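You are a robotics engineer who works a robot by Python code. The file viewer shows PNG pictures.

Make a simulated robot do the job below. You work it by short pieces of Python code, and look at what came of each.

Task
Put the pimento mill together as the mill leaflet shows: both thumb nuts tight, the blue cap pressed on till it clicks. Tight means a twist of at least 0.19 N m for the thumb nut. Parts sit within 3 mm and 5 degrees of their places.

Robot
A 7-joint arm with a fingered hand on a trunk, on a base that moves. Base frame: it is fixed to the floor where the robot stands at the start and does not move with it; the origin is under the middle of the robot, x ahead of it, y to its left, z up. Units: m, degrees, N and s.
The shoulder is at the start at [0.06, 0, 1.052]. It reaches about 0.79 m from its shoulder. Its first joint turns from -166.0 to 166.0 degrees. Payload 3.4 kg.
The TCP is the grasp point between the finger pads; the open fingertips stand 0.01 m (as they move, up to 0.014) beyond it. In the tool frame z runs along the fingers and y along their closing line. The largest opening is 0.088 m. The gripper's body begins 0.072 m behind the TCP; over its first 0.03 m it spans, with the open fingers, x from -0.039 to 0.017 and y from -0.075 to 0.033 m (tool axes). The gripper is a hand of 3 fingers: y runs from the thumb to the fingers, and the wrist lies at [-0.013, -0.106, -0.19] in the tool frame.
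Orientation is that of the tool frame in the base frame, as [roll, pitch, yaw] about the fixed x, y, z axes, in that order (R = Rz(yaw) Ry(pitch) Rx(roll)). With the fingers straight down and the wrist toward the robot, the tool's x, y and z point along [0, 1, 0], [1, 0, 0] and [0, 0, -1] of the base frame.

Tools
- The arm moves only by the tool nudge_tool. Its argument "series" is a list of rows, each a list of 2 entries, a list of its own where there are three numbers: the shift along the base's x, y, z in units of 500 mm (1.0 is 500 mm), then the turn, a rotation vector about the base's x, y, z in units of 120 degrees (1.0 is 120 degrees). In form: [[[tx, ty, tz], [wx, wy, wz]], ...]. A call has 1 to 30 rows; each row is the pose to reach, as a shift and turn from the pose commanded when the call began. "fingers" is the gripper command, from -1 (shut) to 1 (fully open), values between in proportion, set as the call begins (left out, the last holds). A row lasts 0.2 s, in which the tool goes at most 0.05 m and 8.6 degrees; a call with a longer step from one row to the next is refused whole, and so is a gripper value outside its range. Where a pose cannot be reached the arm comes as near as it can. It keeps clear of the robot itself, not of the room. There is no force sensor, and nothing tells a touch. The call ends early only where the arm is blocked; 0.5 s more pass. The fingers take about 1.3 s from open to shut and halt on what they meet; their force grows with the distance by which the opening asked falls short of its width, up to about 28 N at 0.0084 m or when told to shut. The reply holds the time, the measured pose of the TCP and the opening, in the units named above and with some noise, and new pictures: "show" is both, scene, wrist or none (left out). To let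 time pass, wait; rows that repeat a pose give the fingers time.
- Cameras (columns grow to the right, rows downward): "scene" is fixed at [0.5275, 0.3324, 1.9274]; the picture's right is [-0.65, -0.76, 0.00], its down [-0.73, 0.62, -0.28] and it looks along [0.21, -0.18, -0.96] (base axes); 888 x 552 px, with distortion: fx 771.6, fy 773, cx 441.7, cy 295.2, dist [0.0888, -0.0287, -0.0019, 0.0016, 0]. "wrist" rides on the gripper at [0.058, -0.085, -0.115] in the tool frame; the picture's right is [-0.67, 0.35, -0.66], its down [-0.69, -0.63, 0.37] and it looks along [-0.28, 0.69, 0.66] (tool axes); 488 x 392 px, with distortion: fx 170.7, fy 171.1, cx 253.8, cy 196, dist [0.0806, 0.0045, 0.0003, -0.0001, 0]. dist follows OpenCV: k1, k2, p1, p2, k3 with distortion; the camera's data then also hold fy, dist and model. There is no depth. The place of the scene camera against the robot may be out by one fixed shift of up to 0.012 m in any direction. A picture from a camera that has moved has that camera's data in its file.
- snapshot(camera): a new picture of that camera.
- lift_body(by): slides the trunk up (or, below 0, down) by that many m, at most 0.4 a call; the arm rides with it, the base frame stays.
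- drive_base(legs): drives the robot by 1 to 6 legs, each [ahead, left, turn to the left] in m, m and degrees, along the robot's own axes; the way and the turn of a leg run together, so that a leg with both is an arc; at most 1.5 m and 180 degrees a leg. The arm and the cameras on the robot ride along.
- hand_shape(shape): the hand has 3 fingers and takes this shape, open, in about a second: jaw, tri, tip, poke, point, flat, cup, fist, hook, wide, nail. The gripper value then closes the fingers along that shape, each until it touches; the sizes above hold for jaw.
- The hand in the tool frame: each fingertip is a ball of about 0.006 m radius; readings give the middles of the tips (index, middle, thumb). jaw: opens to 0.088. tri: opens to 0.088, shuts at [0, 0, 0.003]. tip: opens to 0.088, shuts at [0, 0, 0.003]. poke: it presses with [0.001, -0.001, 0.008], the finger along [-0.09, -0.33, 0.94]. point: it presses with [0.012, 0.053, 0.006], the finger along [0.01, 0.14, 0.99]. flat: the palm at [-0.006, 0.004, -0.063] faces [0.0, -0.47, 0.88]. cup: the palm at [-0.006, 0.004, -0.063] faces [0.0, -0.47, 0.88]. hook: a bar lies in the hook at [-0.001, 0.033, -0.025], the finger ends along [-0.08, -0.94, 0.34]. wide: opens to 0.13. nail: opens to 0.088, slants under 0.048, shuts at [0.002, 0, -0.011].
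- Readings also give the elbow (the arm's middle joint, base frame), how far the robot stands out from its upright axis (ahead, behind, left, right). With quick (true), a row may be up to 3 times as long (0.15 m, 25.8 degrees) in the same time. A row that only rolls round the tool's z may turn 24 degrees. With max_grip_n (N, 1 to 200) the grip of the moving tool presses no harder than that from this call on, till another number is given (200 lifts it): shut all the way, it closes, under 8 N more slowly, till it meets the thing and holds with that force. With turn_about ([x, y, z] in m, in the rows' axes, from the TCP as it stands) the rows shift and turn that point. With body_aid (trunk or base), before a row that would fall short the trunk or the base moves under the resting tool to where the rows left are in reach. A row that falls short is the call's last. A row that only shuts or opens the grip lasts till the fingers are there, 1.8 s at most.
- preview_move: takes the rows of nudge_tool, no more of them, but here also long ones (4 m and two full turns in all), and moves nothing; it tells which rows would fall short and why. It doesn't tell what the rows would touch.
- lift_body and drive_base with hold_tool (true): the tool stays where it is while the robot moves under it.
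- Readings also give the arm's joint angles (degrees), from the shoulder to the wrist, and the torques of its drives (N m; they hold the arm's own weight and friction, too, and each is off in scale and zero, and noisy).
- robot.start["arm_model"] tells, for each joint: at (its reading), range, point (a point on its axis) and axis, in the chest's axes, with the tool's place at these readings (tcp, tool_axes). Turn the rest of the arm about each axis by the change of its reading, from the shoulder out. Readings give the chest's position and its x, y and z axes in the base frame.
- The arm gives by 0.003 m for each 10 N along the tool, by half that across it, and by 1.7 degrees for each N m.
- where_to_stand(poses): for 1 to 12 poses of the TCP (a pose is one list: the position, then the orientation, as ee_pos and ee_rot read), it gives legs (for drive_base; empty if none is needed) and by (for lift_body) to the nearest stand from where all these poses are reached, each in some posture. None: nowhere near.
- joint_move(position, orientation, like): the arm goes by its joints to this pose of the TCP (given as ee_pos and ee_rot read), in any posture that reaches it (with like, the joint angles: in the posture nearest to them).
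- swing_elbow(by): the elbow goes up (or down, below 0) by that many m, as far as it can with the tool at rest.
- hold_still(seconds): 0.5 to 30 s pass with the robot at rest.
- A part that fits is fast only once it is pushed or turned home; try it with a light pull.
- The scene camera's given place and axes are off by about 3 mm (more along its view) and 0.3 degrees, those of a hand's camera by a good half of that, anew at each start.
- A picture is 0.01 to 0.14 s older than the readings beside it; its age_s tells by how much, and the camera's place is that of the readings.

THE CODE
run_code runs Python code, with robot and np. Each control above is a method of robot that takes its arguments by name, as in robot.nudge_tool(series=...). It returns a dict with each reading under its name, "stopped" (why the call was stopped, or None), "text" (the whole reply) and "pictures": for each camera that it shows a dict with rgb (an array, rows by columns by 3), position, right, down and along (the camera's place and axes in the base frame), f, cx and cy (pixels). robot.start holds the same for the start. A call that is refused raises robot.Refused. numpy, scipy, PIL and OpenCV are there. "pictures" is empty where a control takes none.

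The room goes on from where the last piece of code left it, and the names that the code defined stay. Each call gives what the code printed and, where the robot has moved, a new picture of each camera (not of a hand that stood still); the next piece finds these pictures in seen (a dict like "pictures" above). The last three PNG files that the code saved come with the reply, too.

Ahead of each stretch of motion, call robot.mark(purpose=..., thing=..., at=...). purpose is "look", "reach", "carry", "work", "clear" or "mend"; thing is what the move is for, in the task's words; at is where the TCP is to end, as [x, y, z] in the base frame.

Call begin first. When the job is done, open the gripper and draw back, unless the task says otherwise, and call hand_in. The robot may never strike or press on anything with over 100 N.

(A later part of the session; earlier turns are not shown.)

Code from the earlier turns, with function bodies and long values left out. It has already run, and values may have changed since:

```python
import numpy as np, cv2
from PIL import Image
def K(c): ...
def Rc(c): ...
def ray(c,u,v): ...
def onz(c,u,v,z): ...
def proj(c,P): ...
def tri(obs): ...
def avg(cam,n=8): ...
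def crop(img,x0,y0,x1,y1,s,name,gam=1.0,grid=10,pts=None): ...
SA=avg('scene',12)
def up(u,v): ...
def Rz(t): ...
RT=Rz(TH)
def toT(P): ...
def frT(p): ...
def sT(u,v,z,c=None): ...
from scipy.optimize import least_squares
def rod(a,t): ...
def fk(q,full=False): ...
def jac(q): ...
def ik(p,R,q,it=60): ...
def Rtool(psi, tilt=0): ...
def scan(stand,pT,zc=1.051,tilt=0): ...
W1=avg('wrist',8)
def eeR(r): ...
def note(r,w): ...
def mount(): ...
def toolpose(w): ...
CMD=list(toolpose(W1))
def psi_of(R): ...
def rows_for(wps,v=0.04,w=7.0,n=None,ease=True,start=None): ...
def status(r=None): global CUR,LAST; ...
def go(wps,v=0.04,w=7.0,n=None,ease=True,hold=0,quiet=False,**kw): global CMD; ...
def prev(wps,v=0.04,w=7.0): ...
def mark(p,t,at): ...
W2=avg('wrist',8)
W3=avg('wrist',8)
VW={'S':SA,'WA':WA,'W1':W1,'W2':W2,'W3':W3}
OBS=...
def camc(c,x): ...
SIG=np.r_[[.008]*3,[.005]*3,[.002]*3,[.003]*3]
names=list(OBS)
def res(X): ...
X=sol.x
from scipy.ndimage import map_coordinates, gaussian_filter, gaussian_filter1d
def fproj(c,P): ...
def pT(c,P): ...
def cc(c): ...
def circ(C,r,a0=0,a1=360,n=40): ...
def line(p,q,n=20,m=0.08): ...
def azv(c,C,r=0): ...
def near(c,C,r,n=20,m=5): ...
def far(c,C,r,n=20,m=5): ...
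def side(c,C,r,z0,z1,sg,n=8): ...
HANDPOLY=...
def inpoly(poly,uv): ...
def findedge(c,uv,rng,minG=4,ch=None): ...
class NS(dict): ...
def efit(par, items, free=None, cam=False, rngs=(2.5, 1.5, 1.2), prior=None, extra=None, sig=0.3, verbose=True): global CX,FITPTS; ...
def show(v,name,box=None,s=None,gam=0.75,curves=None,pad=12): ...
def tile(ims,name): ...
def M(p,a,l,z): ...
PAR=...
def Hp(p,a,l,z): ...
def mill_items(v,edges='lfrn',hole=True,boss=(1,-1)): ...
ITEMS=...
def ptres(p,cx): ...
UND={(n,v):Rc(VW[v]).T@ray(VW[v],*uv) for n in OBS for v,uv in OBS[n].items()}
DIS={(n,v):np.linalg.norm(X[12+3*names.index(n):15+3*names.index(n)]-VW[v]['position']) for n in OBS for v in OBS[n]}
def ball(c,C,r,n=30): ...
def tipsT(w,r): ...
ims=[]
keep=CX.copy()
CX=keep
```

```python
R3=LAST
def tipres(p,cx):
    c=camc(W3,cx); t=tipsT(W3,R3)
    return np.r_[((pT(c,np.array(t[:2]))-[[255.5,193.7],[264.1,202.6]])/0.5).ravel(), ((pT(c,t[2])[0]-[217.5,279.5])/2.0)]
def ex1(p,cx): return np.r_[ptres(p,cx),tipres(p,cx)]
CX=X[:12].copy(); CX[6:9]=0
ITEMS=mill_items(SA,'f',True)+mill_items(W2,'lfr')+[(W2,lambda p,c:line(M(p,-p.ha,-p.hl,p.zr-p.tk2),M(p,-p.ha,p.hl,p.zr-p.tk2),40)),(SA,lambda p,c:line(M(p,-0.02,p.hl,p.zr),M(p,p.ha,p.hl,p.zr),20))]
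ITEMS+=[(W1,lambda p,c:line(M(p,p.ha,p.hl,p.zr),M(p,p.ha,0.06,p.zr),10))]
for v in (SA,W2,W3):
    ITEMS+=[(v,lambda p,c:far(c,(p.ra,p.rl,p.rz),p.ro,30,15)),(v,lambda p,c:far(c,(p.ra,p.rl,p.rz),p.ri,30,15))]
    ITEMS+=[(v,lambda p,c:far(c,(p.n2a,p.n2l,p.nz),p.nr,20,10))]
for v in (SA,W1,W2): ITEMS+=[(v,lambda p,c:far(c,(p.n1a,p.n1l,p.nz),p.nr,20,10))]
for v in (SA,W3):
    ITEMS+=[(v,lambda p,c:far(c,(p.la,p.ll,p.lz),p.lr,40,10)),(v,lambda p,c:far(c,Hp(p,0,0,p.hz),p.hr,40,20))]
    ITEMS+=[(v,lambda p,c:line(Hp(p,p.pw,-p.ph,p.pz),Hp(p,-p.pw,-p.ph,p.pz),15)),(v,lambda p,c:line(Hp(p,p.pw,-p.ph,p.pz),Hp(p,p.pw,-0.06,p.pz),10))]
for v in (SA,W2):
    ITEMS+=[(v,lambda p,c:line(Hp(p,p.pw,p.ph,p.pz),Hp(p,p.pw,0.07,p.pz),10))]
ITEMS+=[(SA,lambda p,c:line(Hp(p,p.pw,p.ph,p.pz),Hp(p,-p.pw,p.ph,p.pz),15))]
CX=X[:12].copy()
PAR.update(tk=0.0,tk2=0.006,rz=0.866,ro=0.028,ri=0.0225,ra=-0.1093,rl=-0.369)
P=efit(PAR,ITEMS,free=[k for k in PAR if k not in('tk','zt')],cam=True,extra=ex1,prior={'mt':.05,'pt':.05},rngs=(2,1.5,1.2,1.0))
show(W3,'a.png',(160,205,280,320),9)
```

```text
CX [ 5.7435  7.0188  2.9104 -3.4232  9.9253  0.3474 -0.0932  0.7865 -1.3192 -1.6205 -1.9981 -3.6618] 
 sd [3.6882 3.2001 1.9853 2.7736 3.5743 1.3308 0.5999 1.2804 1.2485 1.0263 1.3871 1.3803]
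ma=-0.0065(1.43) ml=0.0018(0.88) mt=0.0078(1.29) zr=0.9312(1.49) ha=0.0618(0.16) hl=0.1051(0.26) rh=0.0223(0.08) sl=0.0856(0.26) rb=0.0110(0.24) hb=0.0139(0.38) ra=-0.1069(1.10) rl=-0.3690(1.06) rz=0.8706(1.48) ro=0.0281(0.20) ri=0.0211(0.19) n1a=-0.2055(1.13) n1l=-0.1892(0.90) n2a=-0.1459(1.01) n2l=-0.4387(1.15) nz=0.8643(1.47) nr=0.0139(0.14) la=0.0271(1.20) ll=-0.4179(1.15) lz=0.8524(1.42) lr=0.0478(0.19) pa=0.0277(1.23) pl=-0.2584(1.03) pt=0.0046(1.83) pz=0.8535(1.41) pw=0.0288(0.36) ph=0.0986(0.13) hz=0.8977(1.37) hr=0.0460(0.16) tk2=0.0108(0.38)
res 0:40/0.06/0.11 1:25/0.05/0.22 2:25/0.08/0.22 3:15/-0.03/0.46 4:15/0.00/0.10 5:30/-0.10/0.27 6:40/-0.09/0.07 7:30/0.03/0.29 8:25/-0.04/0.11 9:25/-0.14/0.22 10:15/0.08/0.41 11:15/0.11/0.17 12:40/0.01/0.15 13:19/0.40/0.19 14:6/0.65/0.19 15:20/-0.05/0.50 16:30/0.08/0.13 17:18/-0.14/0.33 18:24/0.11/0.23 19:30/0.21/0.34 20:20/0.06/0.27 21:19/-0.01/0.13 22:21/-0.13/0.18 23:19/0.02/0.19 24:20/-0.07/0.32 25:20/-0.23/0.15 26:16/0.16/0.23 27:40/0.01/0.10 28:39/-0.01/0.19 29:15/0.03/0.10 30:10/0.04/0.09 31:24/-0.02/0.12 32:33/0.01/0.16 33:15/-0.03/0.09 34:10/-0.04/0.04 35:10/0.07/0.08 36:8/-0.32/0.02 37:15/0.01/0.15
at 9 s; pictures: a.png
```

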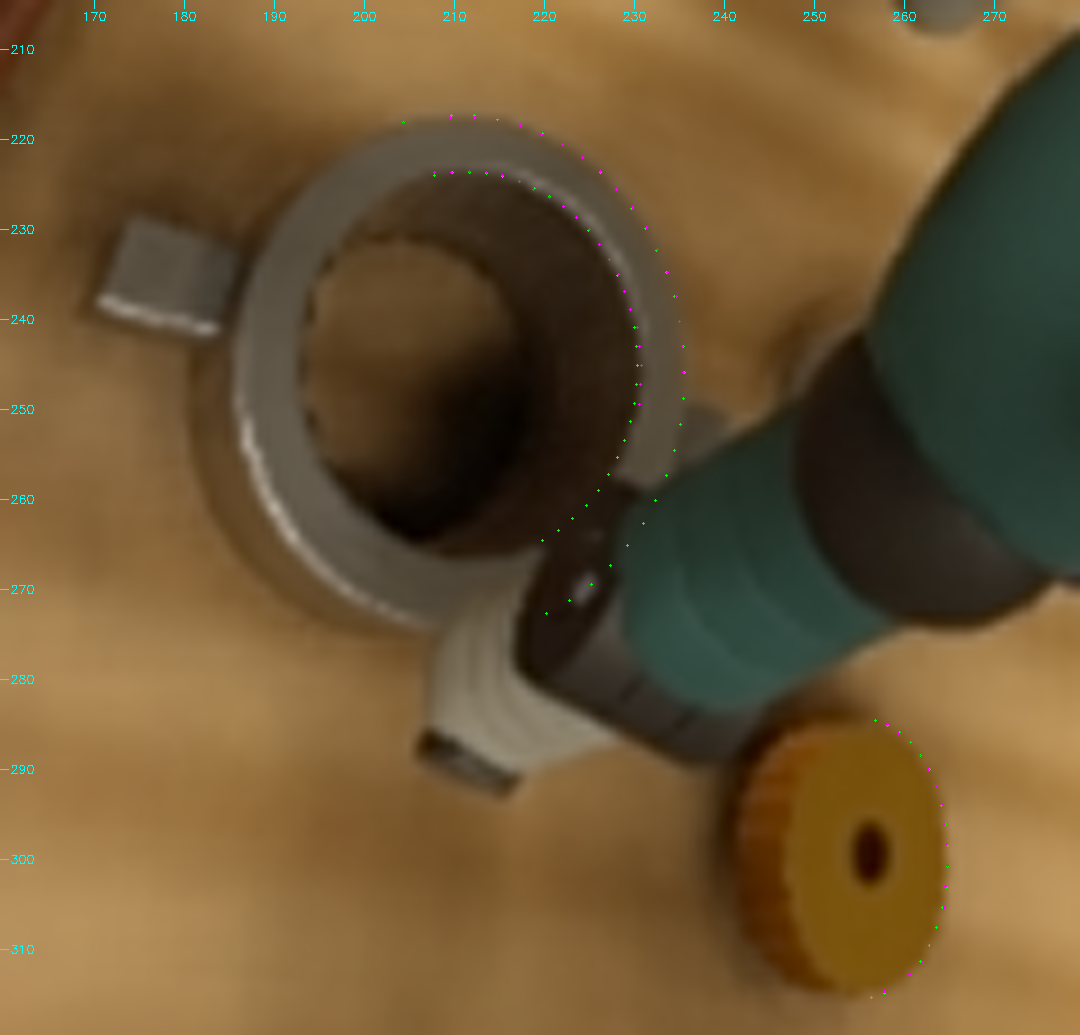

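```python
def Rerr(): return CUR[1]@CMD[1].T
def goc(wps,**kw):
    # like go, with the present tracking error taken off the aim
    e=(CUR[0]-CMD[0])@RT; Re=Rerr(); w2=[]
    for p,R in wps:
        R=Rtool(R) if np.isscalar(R) else R
        w2.append((np.array(p,float)-e,Re.T@R))
    r=go(w2,**kw); print('   miss(mm)',np.round((toT(CUR[0])-wps[-1][0])*1000,2)); return r
def tcp_for(Pw,off,R):
    R=Rtool(R) if np.isscalar(R) else R
    return np.array(Pw,float)-RT.T@R@np.array(off,float)
def grip(f,n=None,**kw):
    k={'max_grip_n':n} if n else {}
    r=robot.nudge_tool(series=[[[0,0,0],[0,0,0]]],fingers=f,**k,**kw); status(r); return r
g=tcp_for((P.ra,P.rl,0.8675),(-0.001,0,0),-20)
r=goc([(g+[0,0,0.025],-20),(g,-20)],v=0.015)
W4=avg('wrist',6)
show(W4,'a.png',(180,170,300,300),8,curves=[circ((P.ra,P.rl,P.rz),P.ro),circ((P.ra,P.rl,P.rz),P.ri)]+[ball(cc(W4),t,0.006) for t in tipsT(W4,LAST)])
```

```text
t 11.8 stop None T [-0.107  -0.3676  0.8678] psi -20.15 zax [-0.0014  0.0038 -1.    ] err(mm) [ 0.62 -1.32  0.44] open 0.0775
   q [-88.0, -36.3, -110.3, 131.0, -102.8, 23.3, 77.6] tau [-0.78, 5.68, 3.78, -3.7, -0.16, 0.01, 0.09] tips [[0.0047, 0.0454, 0.0036], [-0.0086, 0.0447, 0.0031], [-0.0005, -0.0451, 0.0017]] trunk [-0.525, 0.065]
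   miss(mm) [-0.5   0.43  0.33]
at 12 s; pictures: scene, wrist, a.png
```

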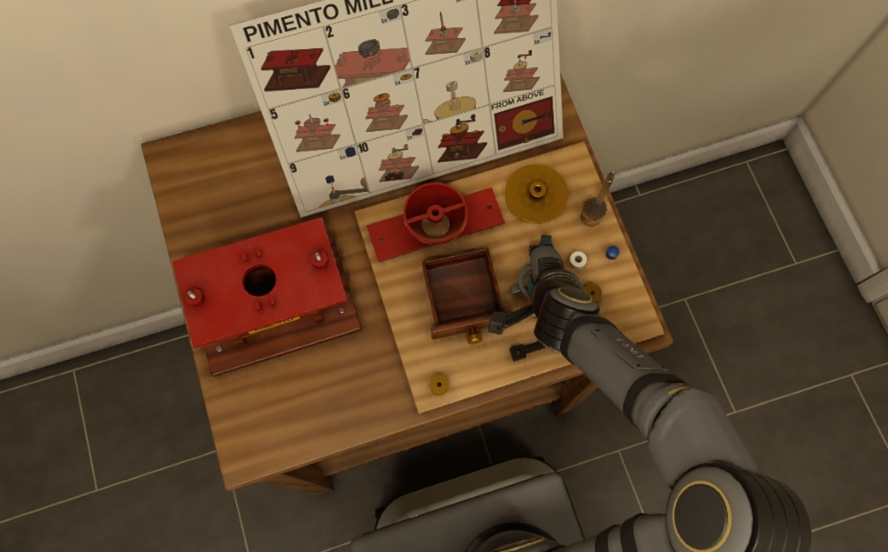

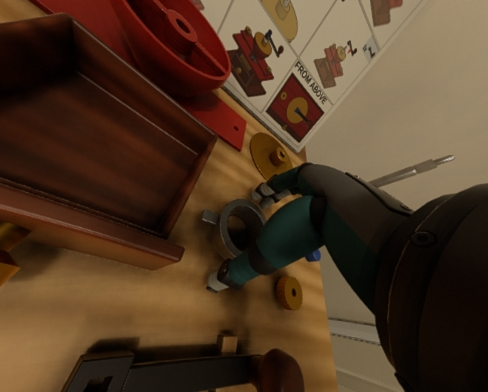

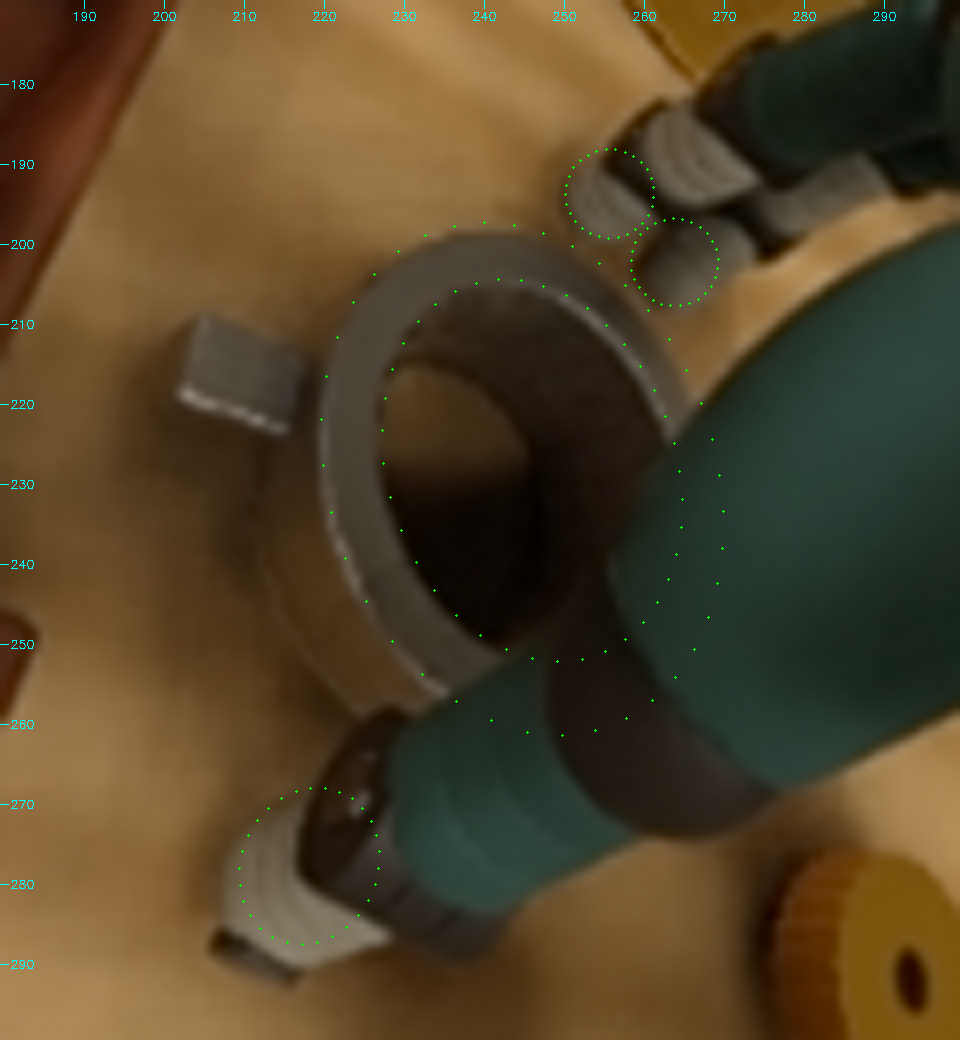

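```python
R4=LAST
r=grip(-1,15)
W5=avg('wrist',6)
show(W5,'a.png',(180,170,300,300),8,curves=[circ((P.ra,P.rl,P.rz),P.ro),circ((P.ra,P.rl,P.rz),P.ri)]+[ball(cc(W5),t,0.006) for t in tipsT(W5,LAST)])
crop(W5,360,140,470,200,12,'b.png',1.0)
crop(W5,40,300,330,392,5,'c.png',0.55)
```

```text
t 13.7 stop None T [-0.1072 -0.3678  0.8677] psi -20.15 zax [-0.0013  0.0034 -1.    ] err(mm) [ 0.49 -1.52  0.27] open 0.048
   q [-88.0, -36.3, -110.3, 131.0, -103.0, 23.3, 77.7] tau [-0.25, 6.3, 3.99, -3.89, -0.01, -0.16, 0.05] tips [[0.0049, 0.03, 0.0025], [-0.0098, 0.0306, 0.003], [0.001, -0.0298, 0.002]] trunk [-0.525, 0.065]
at 14 s; pictures: scene, wrist, a.png, b.png, c.png
```

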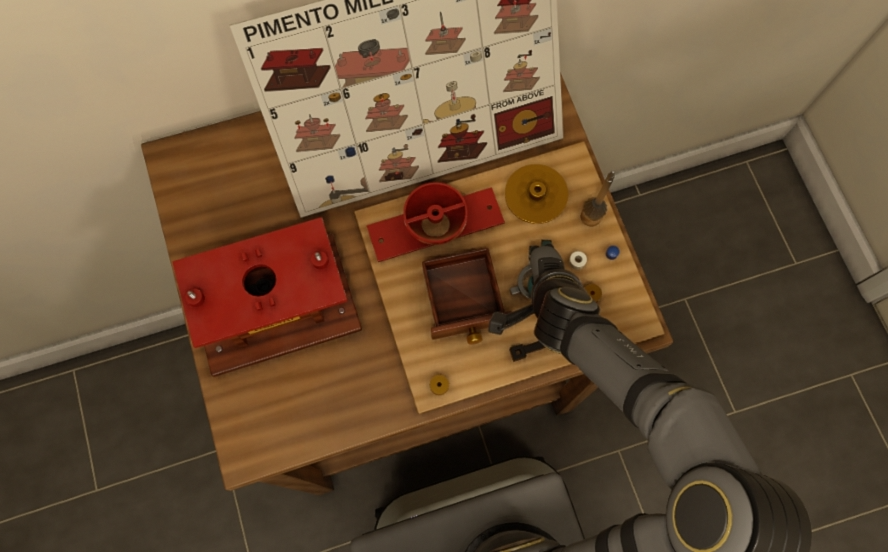

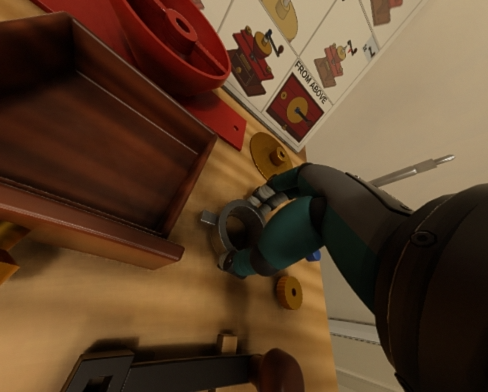

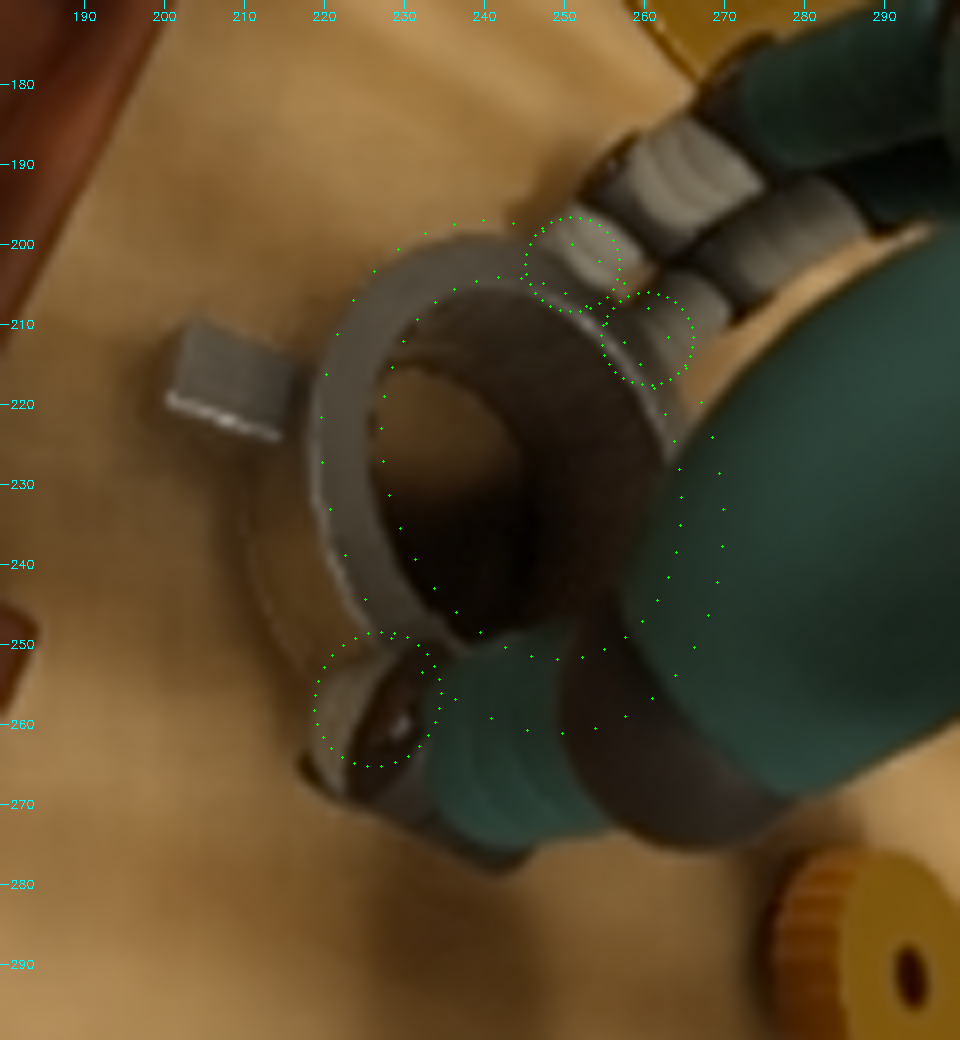

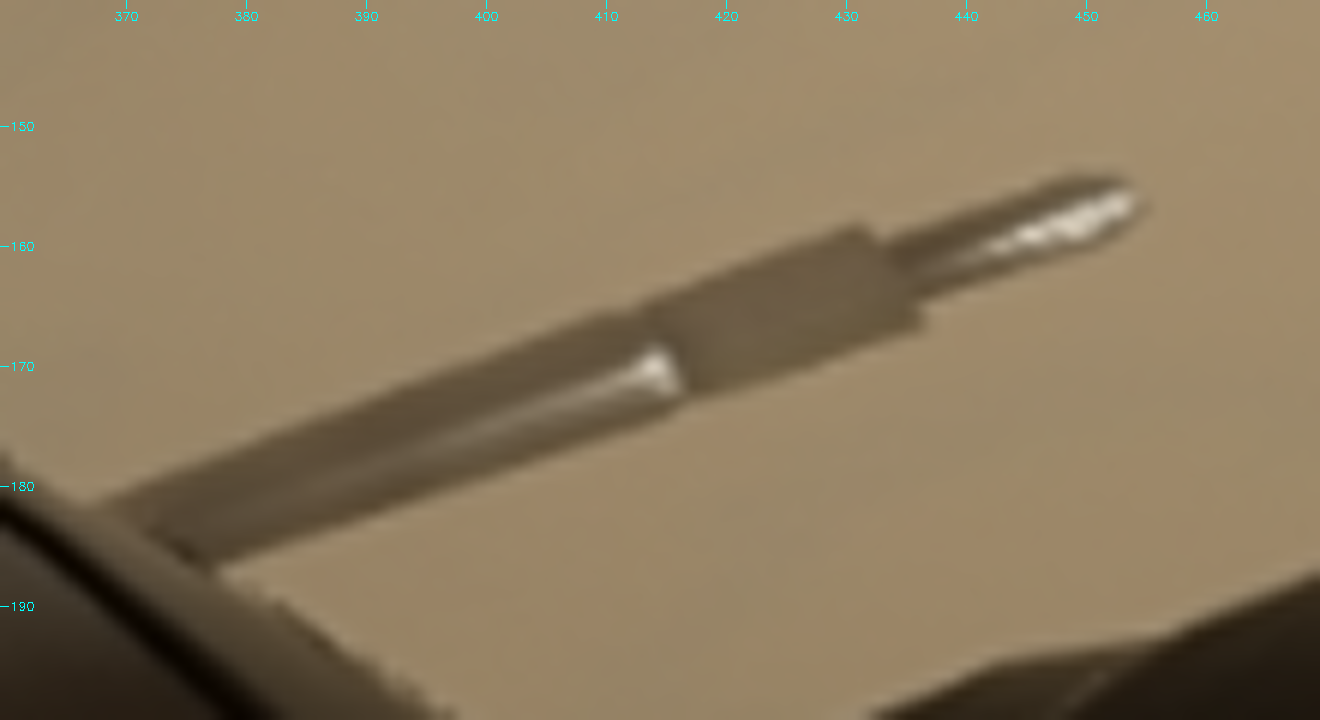

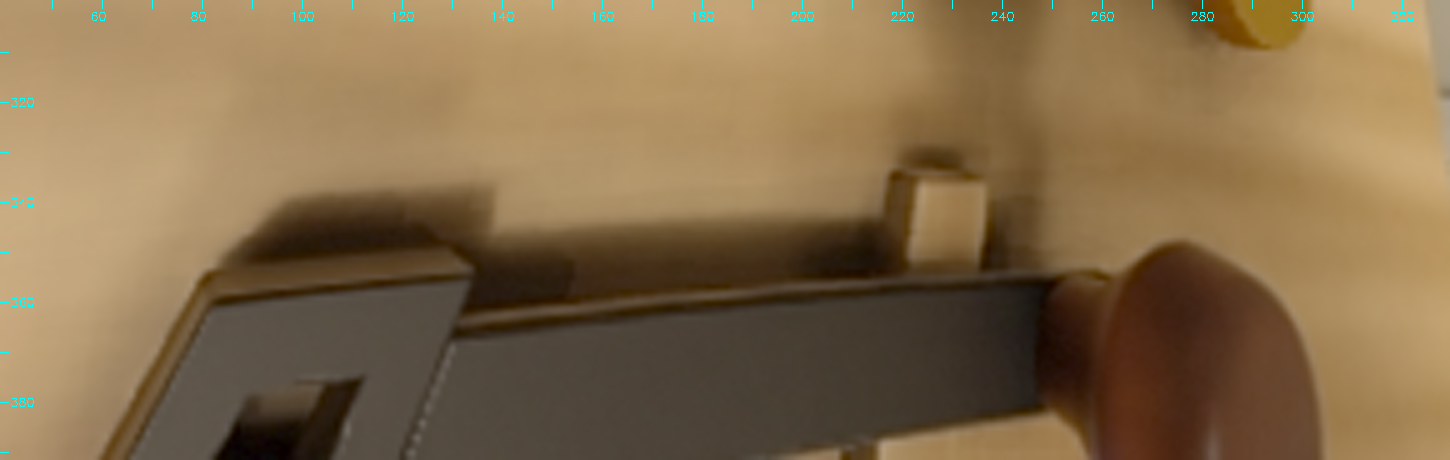

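```python
R5=LAST
c0=toT(CMD[0])
path=[(c0+[0,0,0.035],-20),((-0.10,-0.32,0.965),-8),((-0.05,-0.12,1.0),45),((-0.0075,0.002,0.975),70)]
prev(path); prev(path+[((-0.0075,0.002,0.943),70)])
```

```text
17 every row is in reach
fingertips at the last pose, as now bent (base frame): [[0.933, 0.349, 0.973], [0.945, 0.339, 0.973], [0.896, 0.301, 0.973]]
18 every row is in reach
fingertips at the last pose, as now bent (base frame): [[0.933, 0.349, 0.941], [0.945, 0.339, 0.941], [0.896, 0.301, 0.941]]
at 14 s; pictures: scene, wrist
```

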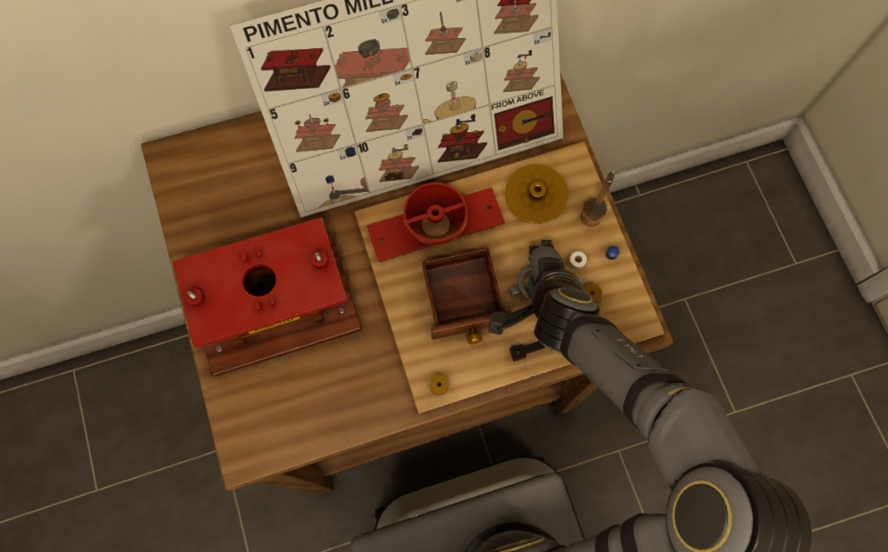

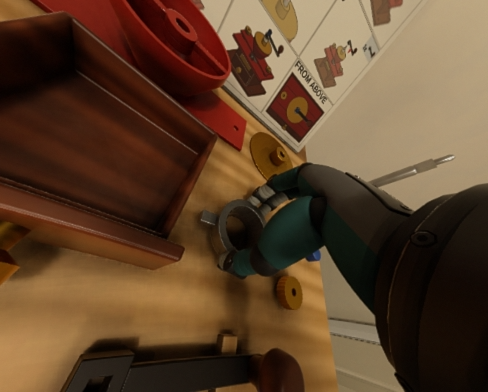

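```python
mark('carry','grinding ring',(-0.0075,0.002,0.943))
r=go([(c0+[0,0,0.035],-20),((-0.10,-0.32,0.965),-8),((-0.055,-0.13,1.005),42),((-0.015,-0.025,0.995),66),((-0.0075,0.002,0.972),70)])
W6=avg('wrist',8); S6=avg('scene',8); R6=LAST
crop(W6,150,160,310,320,7,'a.png',0.7)
crop(S6,190,220,330,330,8,'b.png',0.7)
```

```text
t 17.6 stop None T [-0.0079  0.0013  0.9714] psi 69.90 zax [-0.0026  0.0026 -1.    ] err(mm) [-0.36 -0.68 -0.63] open 0.0464
   q [-144.8, -68.9, -91.4, 84.1, -53.4, 56.7, -25.8] tau [0.05, 10.74, 7.39, -2.23, 0.23, -0.57, 0.08] tips [[0.0057, 0.0297, 0.0042], [-0.0105, 0.029, 0.0043], [0.001, -0.0298, 0.002]] trunk [-0.525, 0.065]
at 18 s; pictures: scene, wrist, a.png, b.png
```

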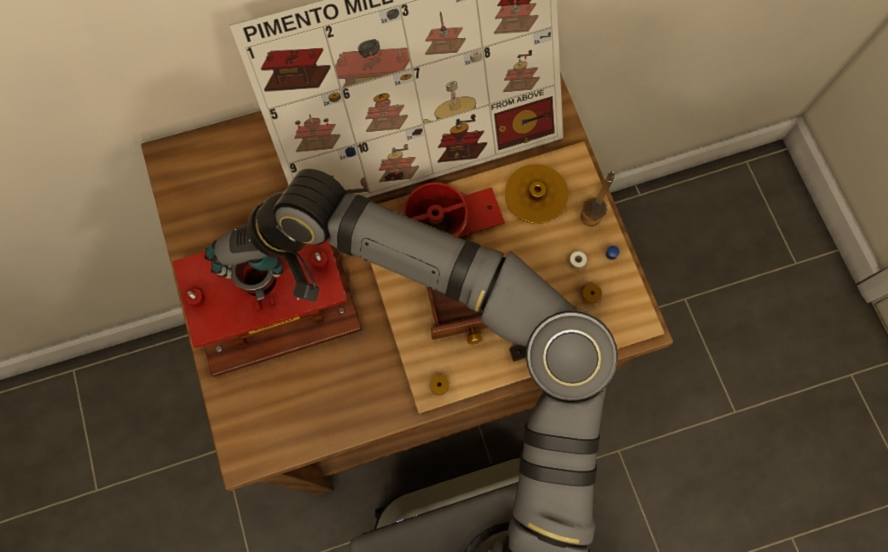

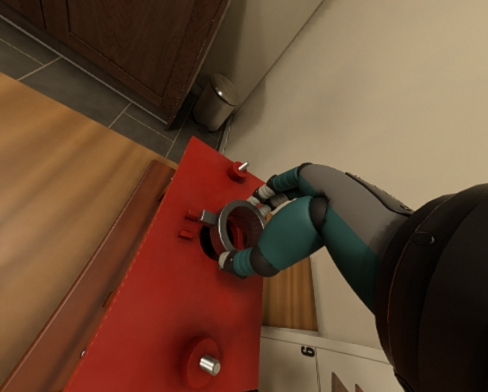

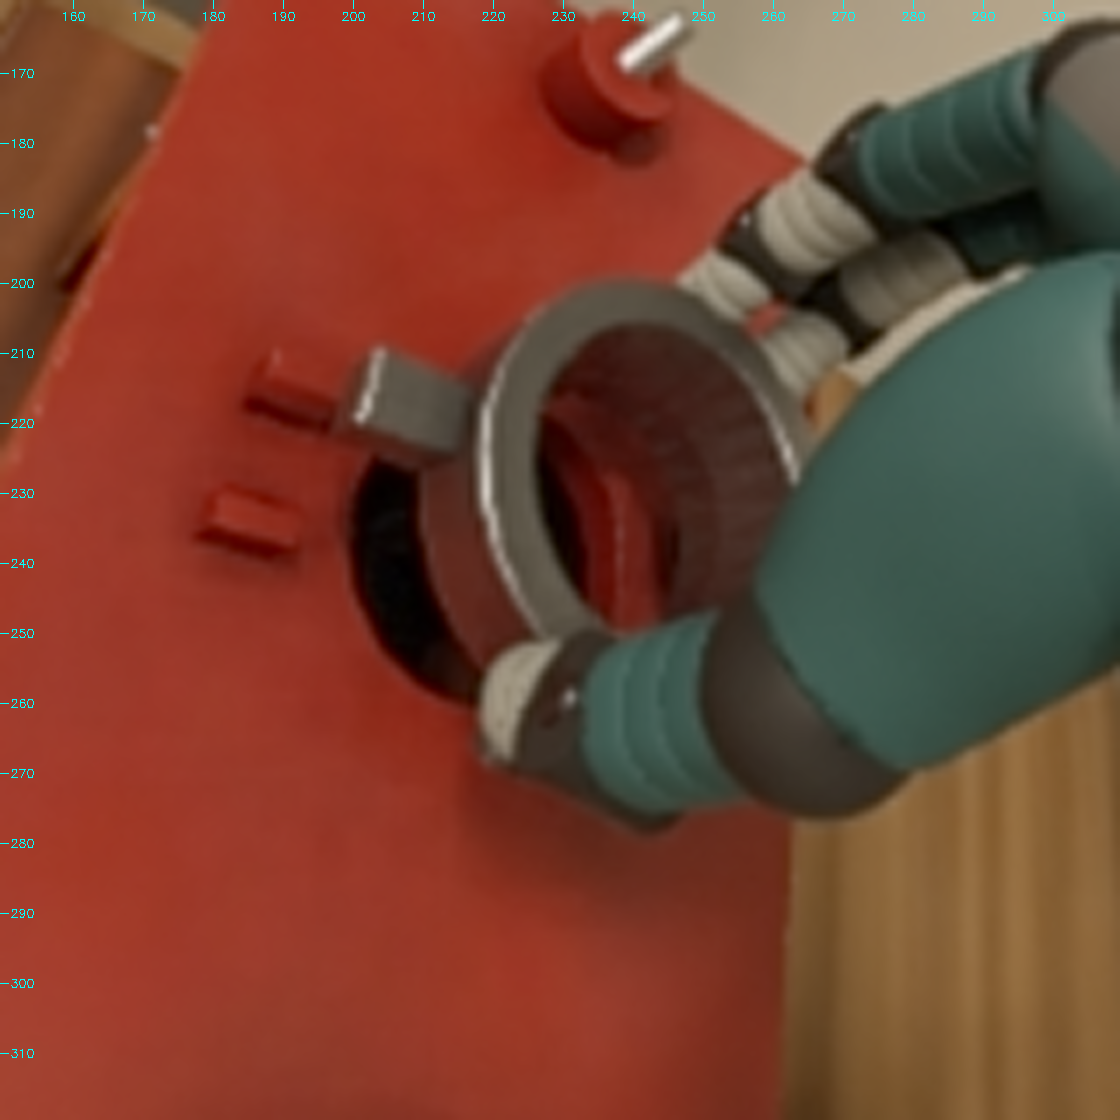

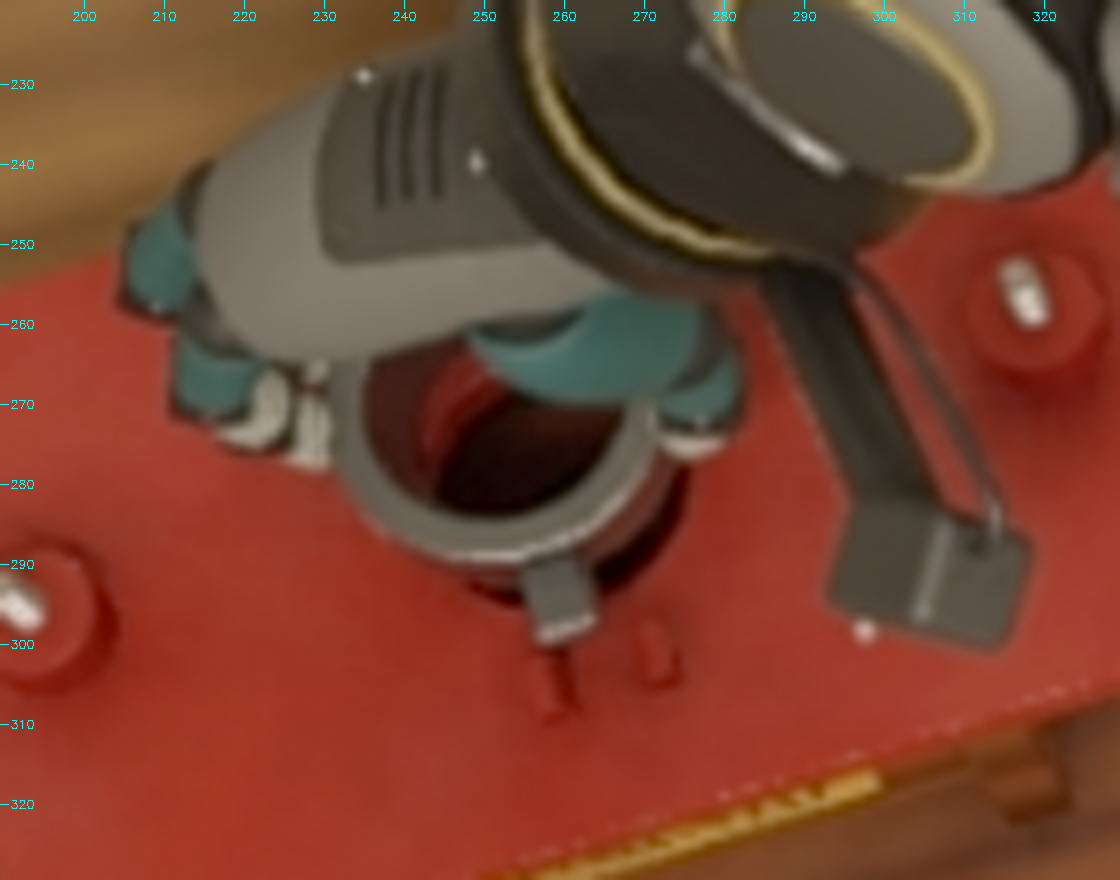

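```python
CLOSED=np.array([(215,250),(232,247),(252,244),(257,228),(262,215),(243,200),(252,186),(297,160),(340,165),(488,180),(488,392),(380,392),(372,320),(324,249),(272,280),(240,282),(215,272)],np.float32)
W6['mask']=[CLOSED]; W5['mask']=[CLOSED]
RING6=np.array([(198,205),(235,196),(270,215),(262,260),(215,262),(207,228),(198,224)],np.float32)
IT6=[(W6,lambda p,c:line(M(p,p.ha,-p.hl,p.zr),M(p,p.ha,0.0,p.zr),40)),
     (W6,lambda p,c:line(M(p,-p.ha,p.hl,p.zr),M(p,-0.015,p.hl,p.zr),20)),
     (W6,lambda p,c:line(M(p,-p.ha,-0.09,p.zr),M(p,-p.ha,p.hl,p.zr),50),{'w':0.5}),
     (W6,lambda p,c:circ(M(p,0,0,p.zr),p.rh,195,260,15),{'mask':[RING6]}),
     (W6,lambda p,c:near(c,M(p,0,p.sl,p.zr+p.hb),p.rb,15,25)),
     (W6,lambda p,c:near(c,M(p,0,-p.sl,p.zr+p.hb),p.rb,25,15),{'minG':2})]
for v in (W6,W2):
    for sg in (1,-1):
        for s2 in (1,-1): IT6.append((v,lambda p,c,sg=sg,s2=s2:side(c,M(p,0,sg*p.sl,0),p.sr,p.zr+p.hb+0.001,p.zr+p.hb+0.009,s2,6),{'ch':(1,-1,0),'w':0.7}))
IT4=[(W4,lambda p,c:far(c,(p.ra,p.rl,p.rz),p.ro,30,15)),(W4,lambda p,c:far(c,(p.ra,p.rl,p.rz),p.ri,30,15)),(W4,lambda p,c:far(c,(p.n2a,p.n2l,p.nz),p.nr,20,10)),
  (W4,lambda p,c:far(c,(p.la,p.ll,p.lz),p.lr,40,10)),(W4,lambda p,c:line(Hp(p,p.pw,-p.ph,p.pz),Hp(p,-p.pw,-p.ph,p.pz),15)),(W4,lambda p,c:far(c,Hp(p,0,0,p.hz),p.hr,40,20))]
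P=NS(P); P['sr']=0.003
FREE=[k for k in P if k not in('tk','zt')]
show(W6,'b.png',(50,120,290,392),4,curves=[it[1](P,cc(W6)) for it in IT6 if it[0] is W6])
P1=efit(P,ITEMS+IT6+IT4,free=FREE,cam=True,extra=ex1,prior={'mt':.05,'pt':.05},rngs=(3,2,1.5,1.0))
show(W6,'a.png',(50,120,290,392),4)
crop(W6,170,325,240,392,14,'c.png',0.7)
```

```text
CX [-6.8995  6.8142  1.1957 -5.3572 -0.1927  3.4768 -1.9897  0.8856 -0.0635  0.2254 -1.7474  0.893 ] 
 sd [2.4621 2.5777 1.4494 2.3103 2.3305 1.0006 0.2431 0.265  0.797  0.5355 0.7443 0.79  ]
ma=-0.0087(0.23) ml=-0.0001(0.18) mt=0.0067(0.98) zr=0.9331(0.86) ha=0.0624(0.12) hl=0.1040(0.19) rh=0.0222(0.07) sl=0.0851(0.17) rb=0.0104(0.11) hb=0.0138(0.23) ra=-0.1059(0.34) rl=-0.3722(0.32) rz=0.8663(0.95) ro=0.0285(0.21) ri=0.0212(0.20) n1a=-0.2052(0.22) n1l=-0.1917(0.28) n2a=-0.1464(0.30) n2l=-0.4424(0.44) nz=0.8605(0.90) nr=0.0136(0.13) la=0.0295(0.52) ll=-0.4209(0.30) lz=0.8488(0.86) lr=0.0480(0.18) pa=0.0279(0.28) pl=-0.2602(0.20) pt=0.0073(1.65) pz=0.8514(0.88) pw=0.0301(0.33) ph=0.0989(0.12) hz=0.8957(0.81) hr=0.0469(0.15) tk2=0.0083(0.28) sr=0.0030(0.07)
res 0:40/0.06/0.11 1:25/0.11/0.18 2:24/-0.24/0.16 3:15/-0.27/0.16 4:15/-0.15/0.17 5:30/-0.08/0.28 6:40/0.12/0.06 7:30/0.16/0.30 8:25/0.18/0.08 9:25/-0.25/0.18 10:15/-0.06/0.09 11:15/-0.14/0.10 12:39/0.02/0.18 13:14/1.33/0.47 14:6/0.51/0.14 15:19/-0.08/0.58 16:30/0.11/0.13 17:13/0.07/0.47 18:26/0.10/0.32 19:30/0.04/0.37 20:20/0.05/0.07 21:19/-0.08/0.12 22:22/-0.30/0.17 23:19/-0.15/0.31 24:19/-0.15/0.37 25:20/-0.25/0.23 26:18/0.17/0.27 27:40/0.03/0.10 28:39/0.09/0.27 29:15/0.23/0.09 30:10/0.11/0.10 31:24/-0.33/0.09 32:35/-0.22/0.52 33:15/0.11/0.08 34:10/-0.15/0.04 35:10/0.04/0.08 36:8/-0.19/0.02 37:15/0.07/0.15 38:30/0.02/0.25 39:20/0.20/0.16 40:45/0.23/0.18 41:15/0.09/0.19 42:15/-0.02/0.08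 43:25/0.10/0.16 44:6/-0.28/0.09 45:6/-0.24/0.07 46:6/0.07/0.05 47:6/0.08/0.04 48:6/-0.40/0.05 49:6/-0.38/0.02 50:6/0.04/0.01 51:6/0.08/0.03 52:5/0.53/0.11 53:9/0.50/0.08 54:20/0.06/0.30 55:26/0.16/0.11 56:15/-0.36/0.09 57:19/0.24/0.25
at 18 s; pictures: b.png, a.png, c.png
```

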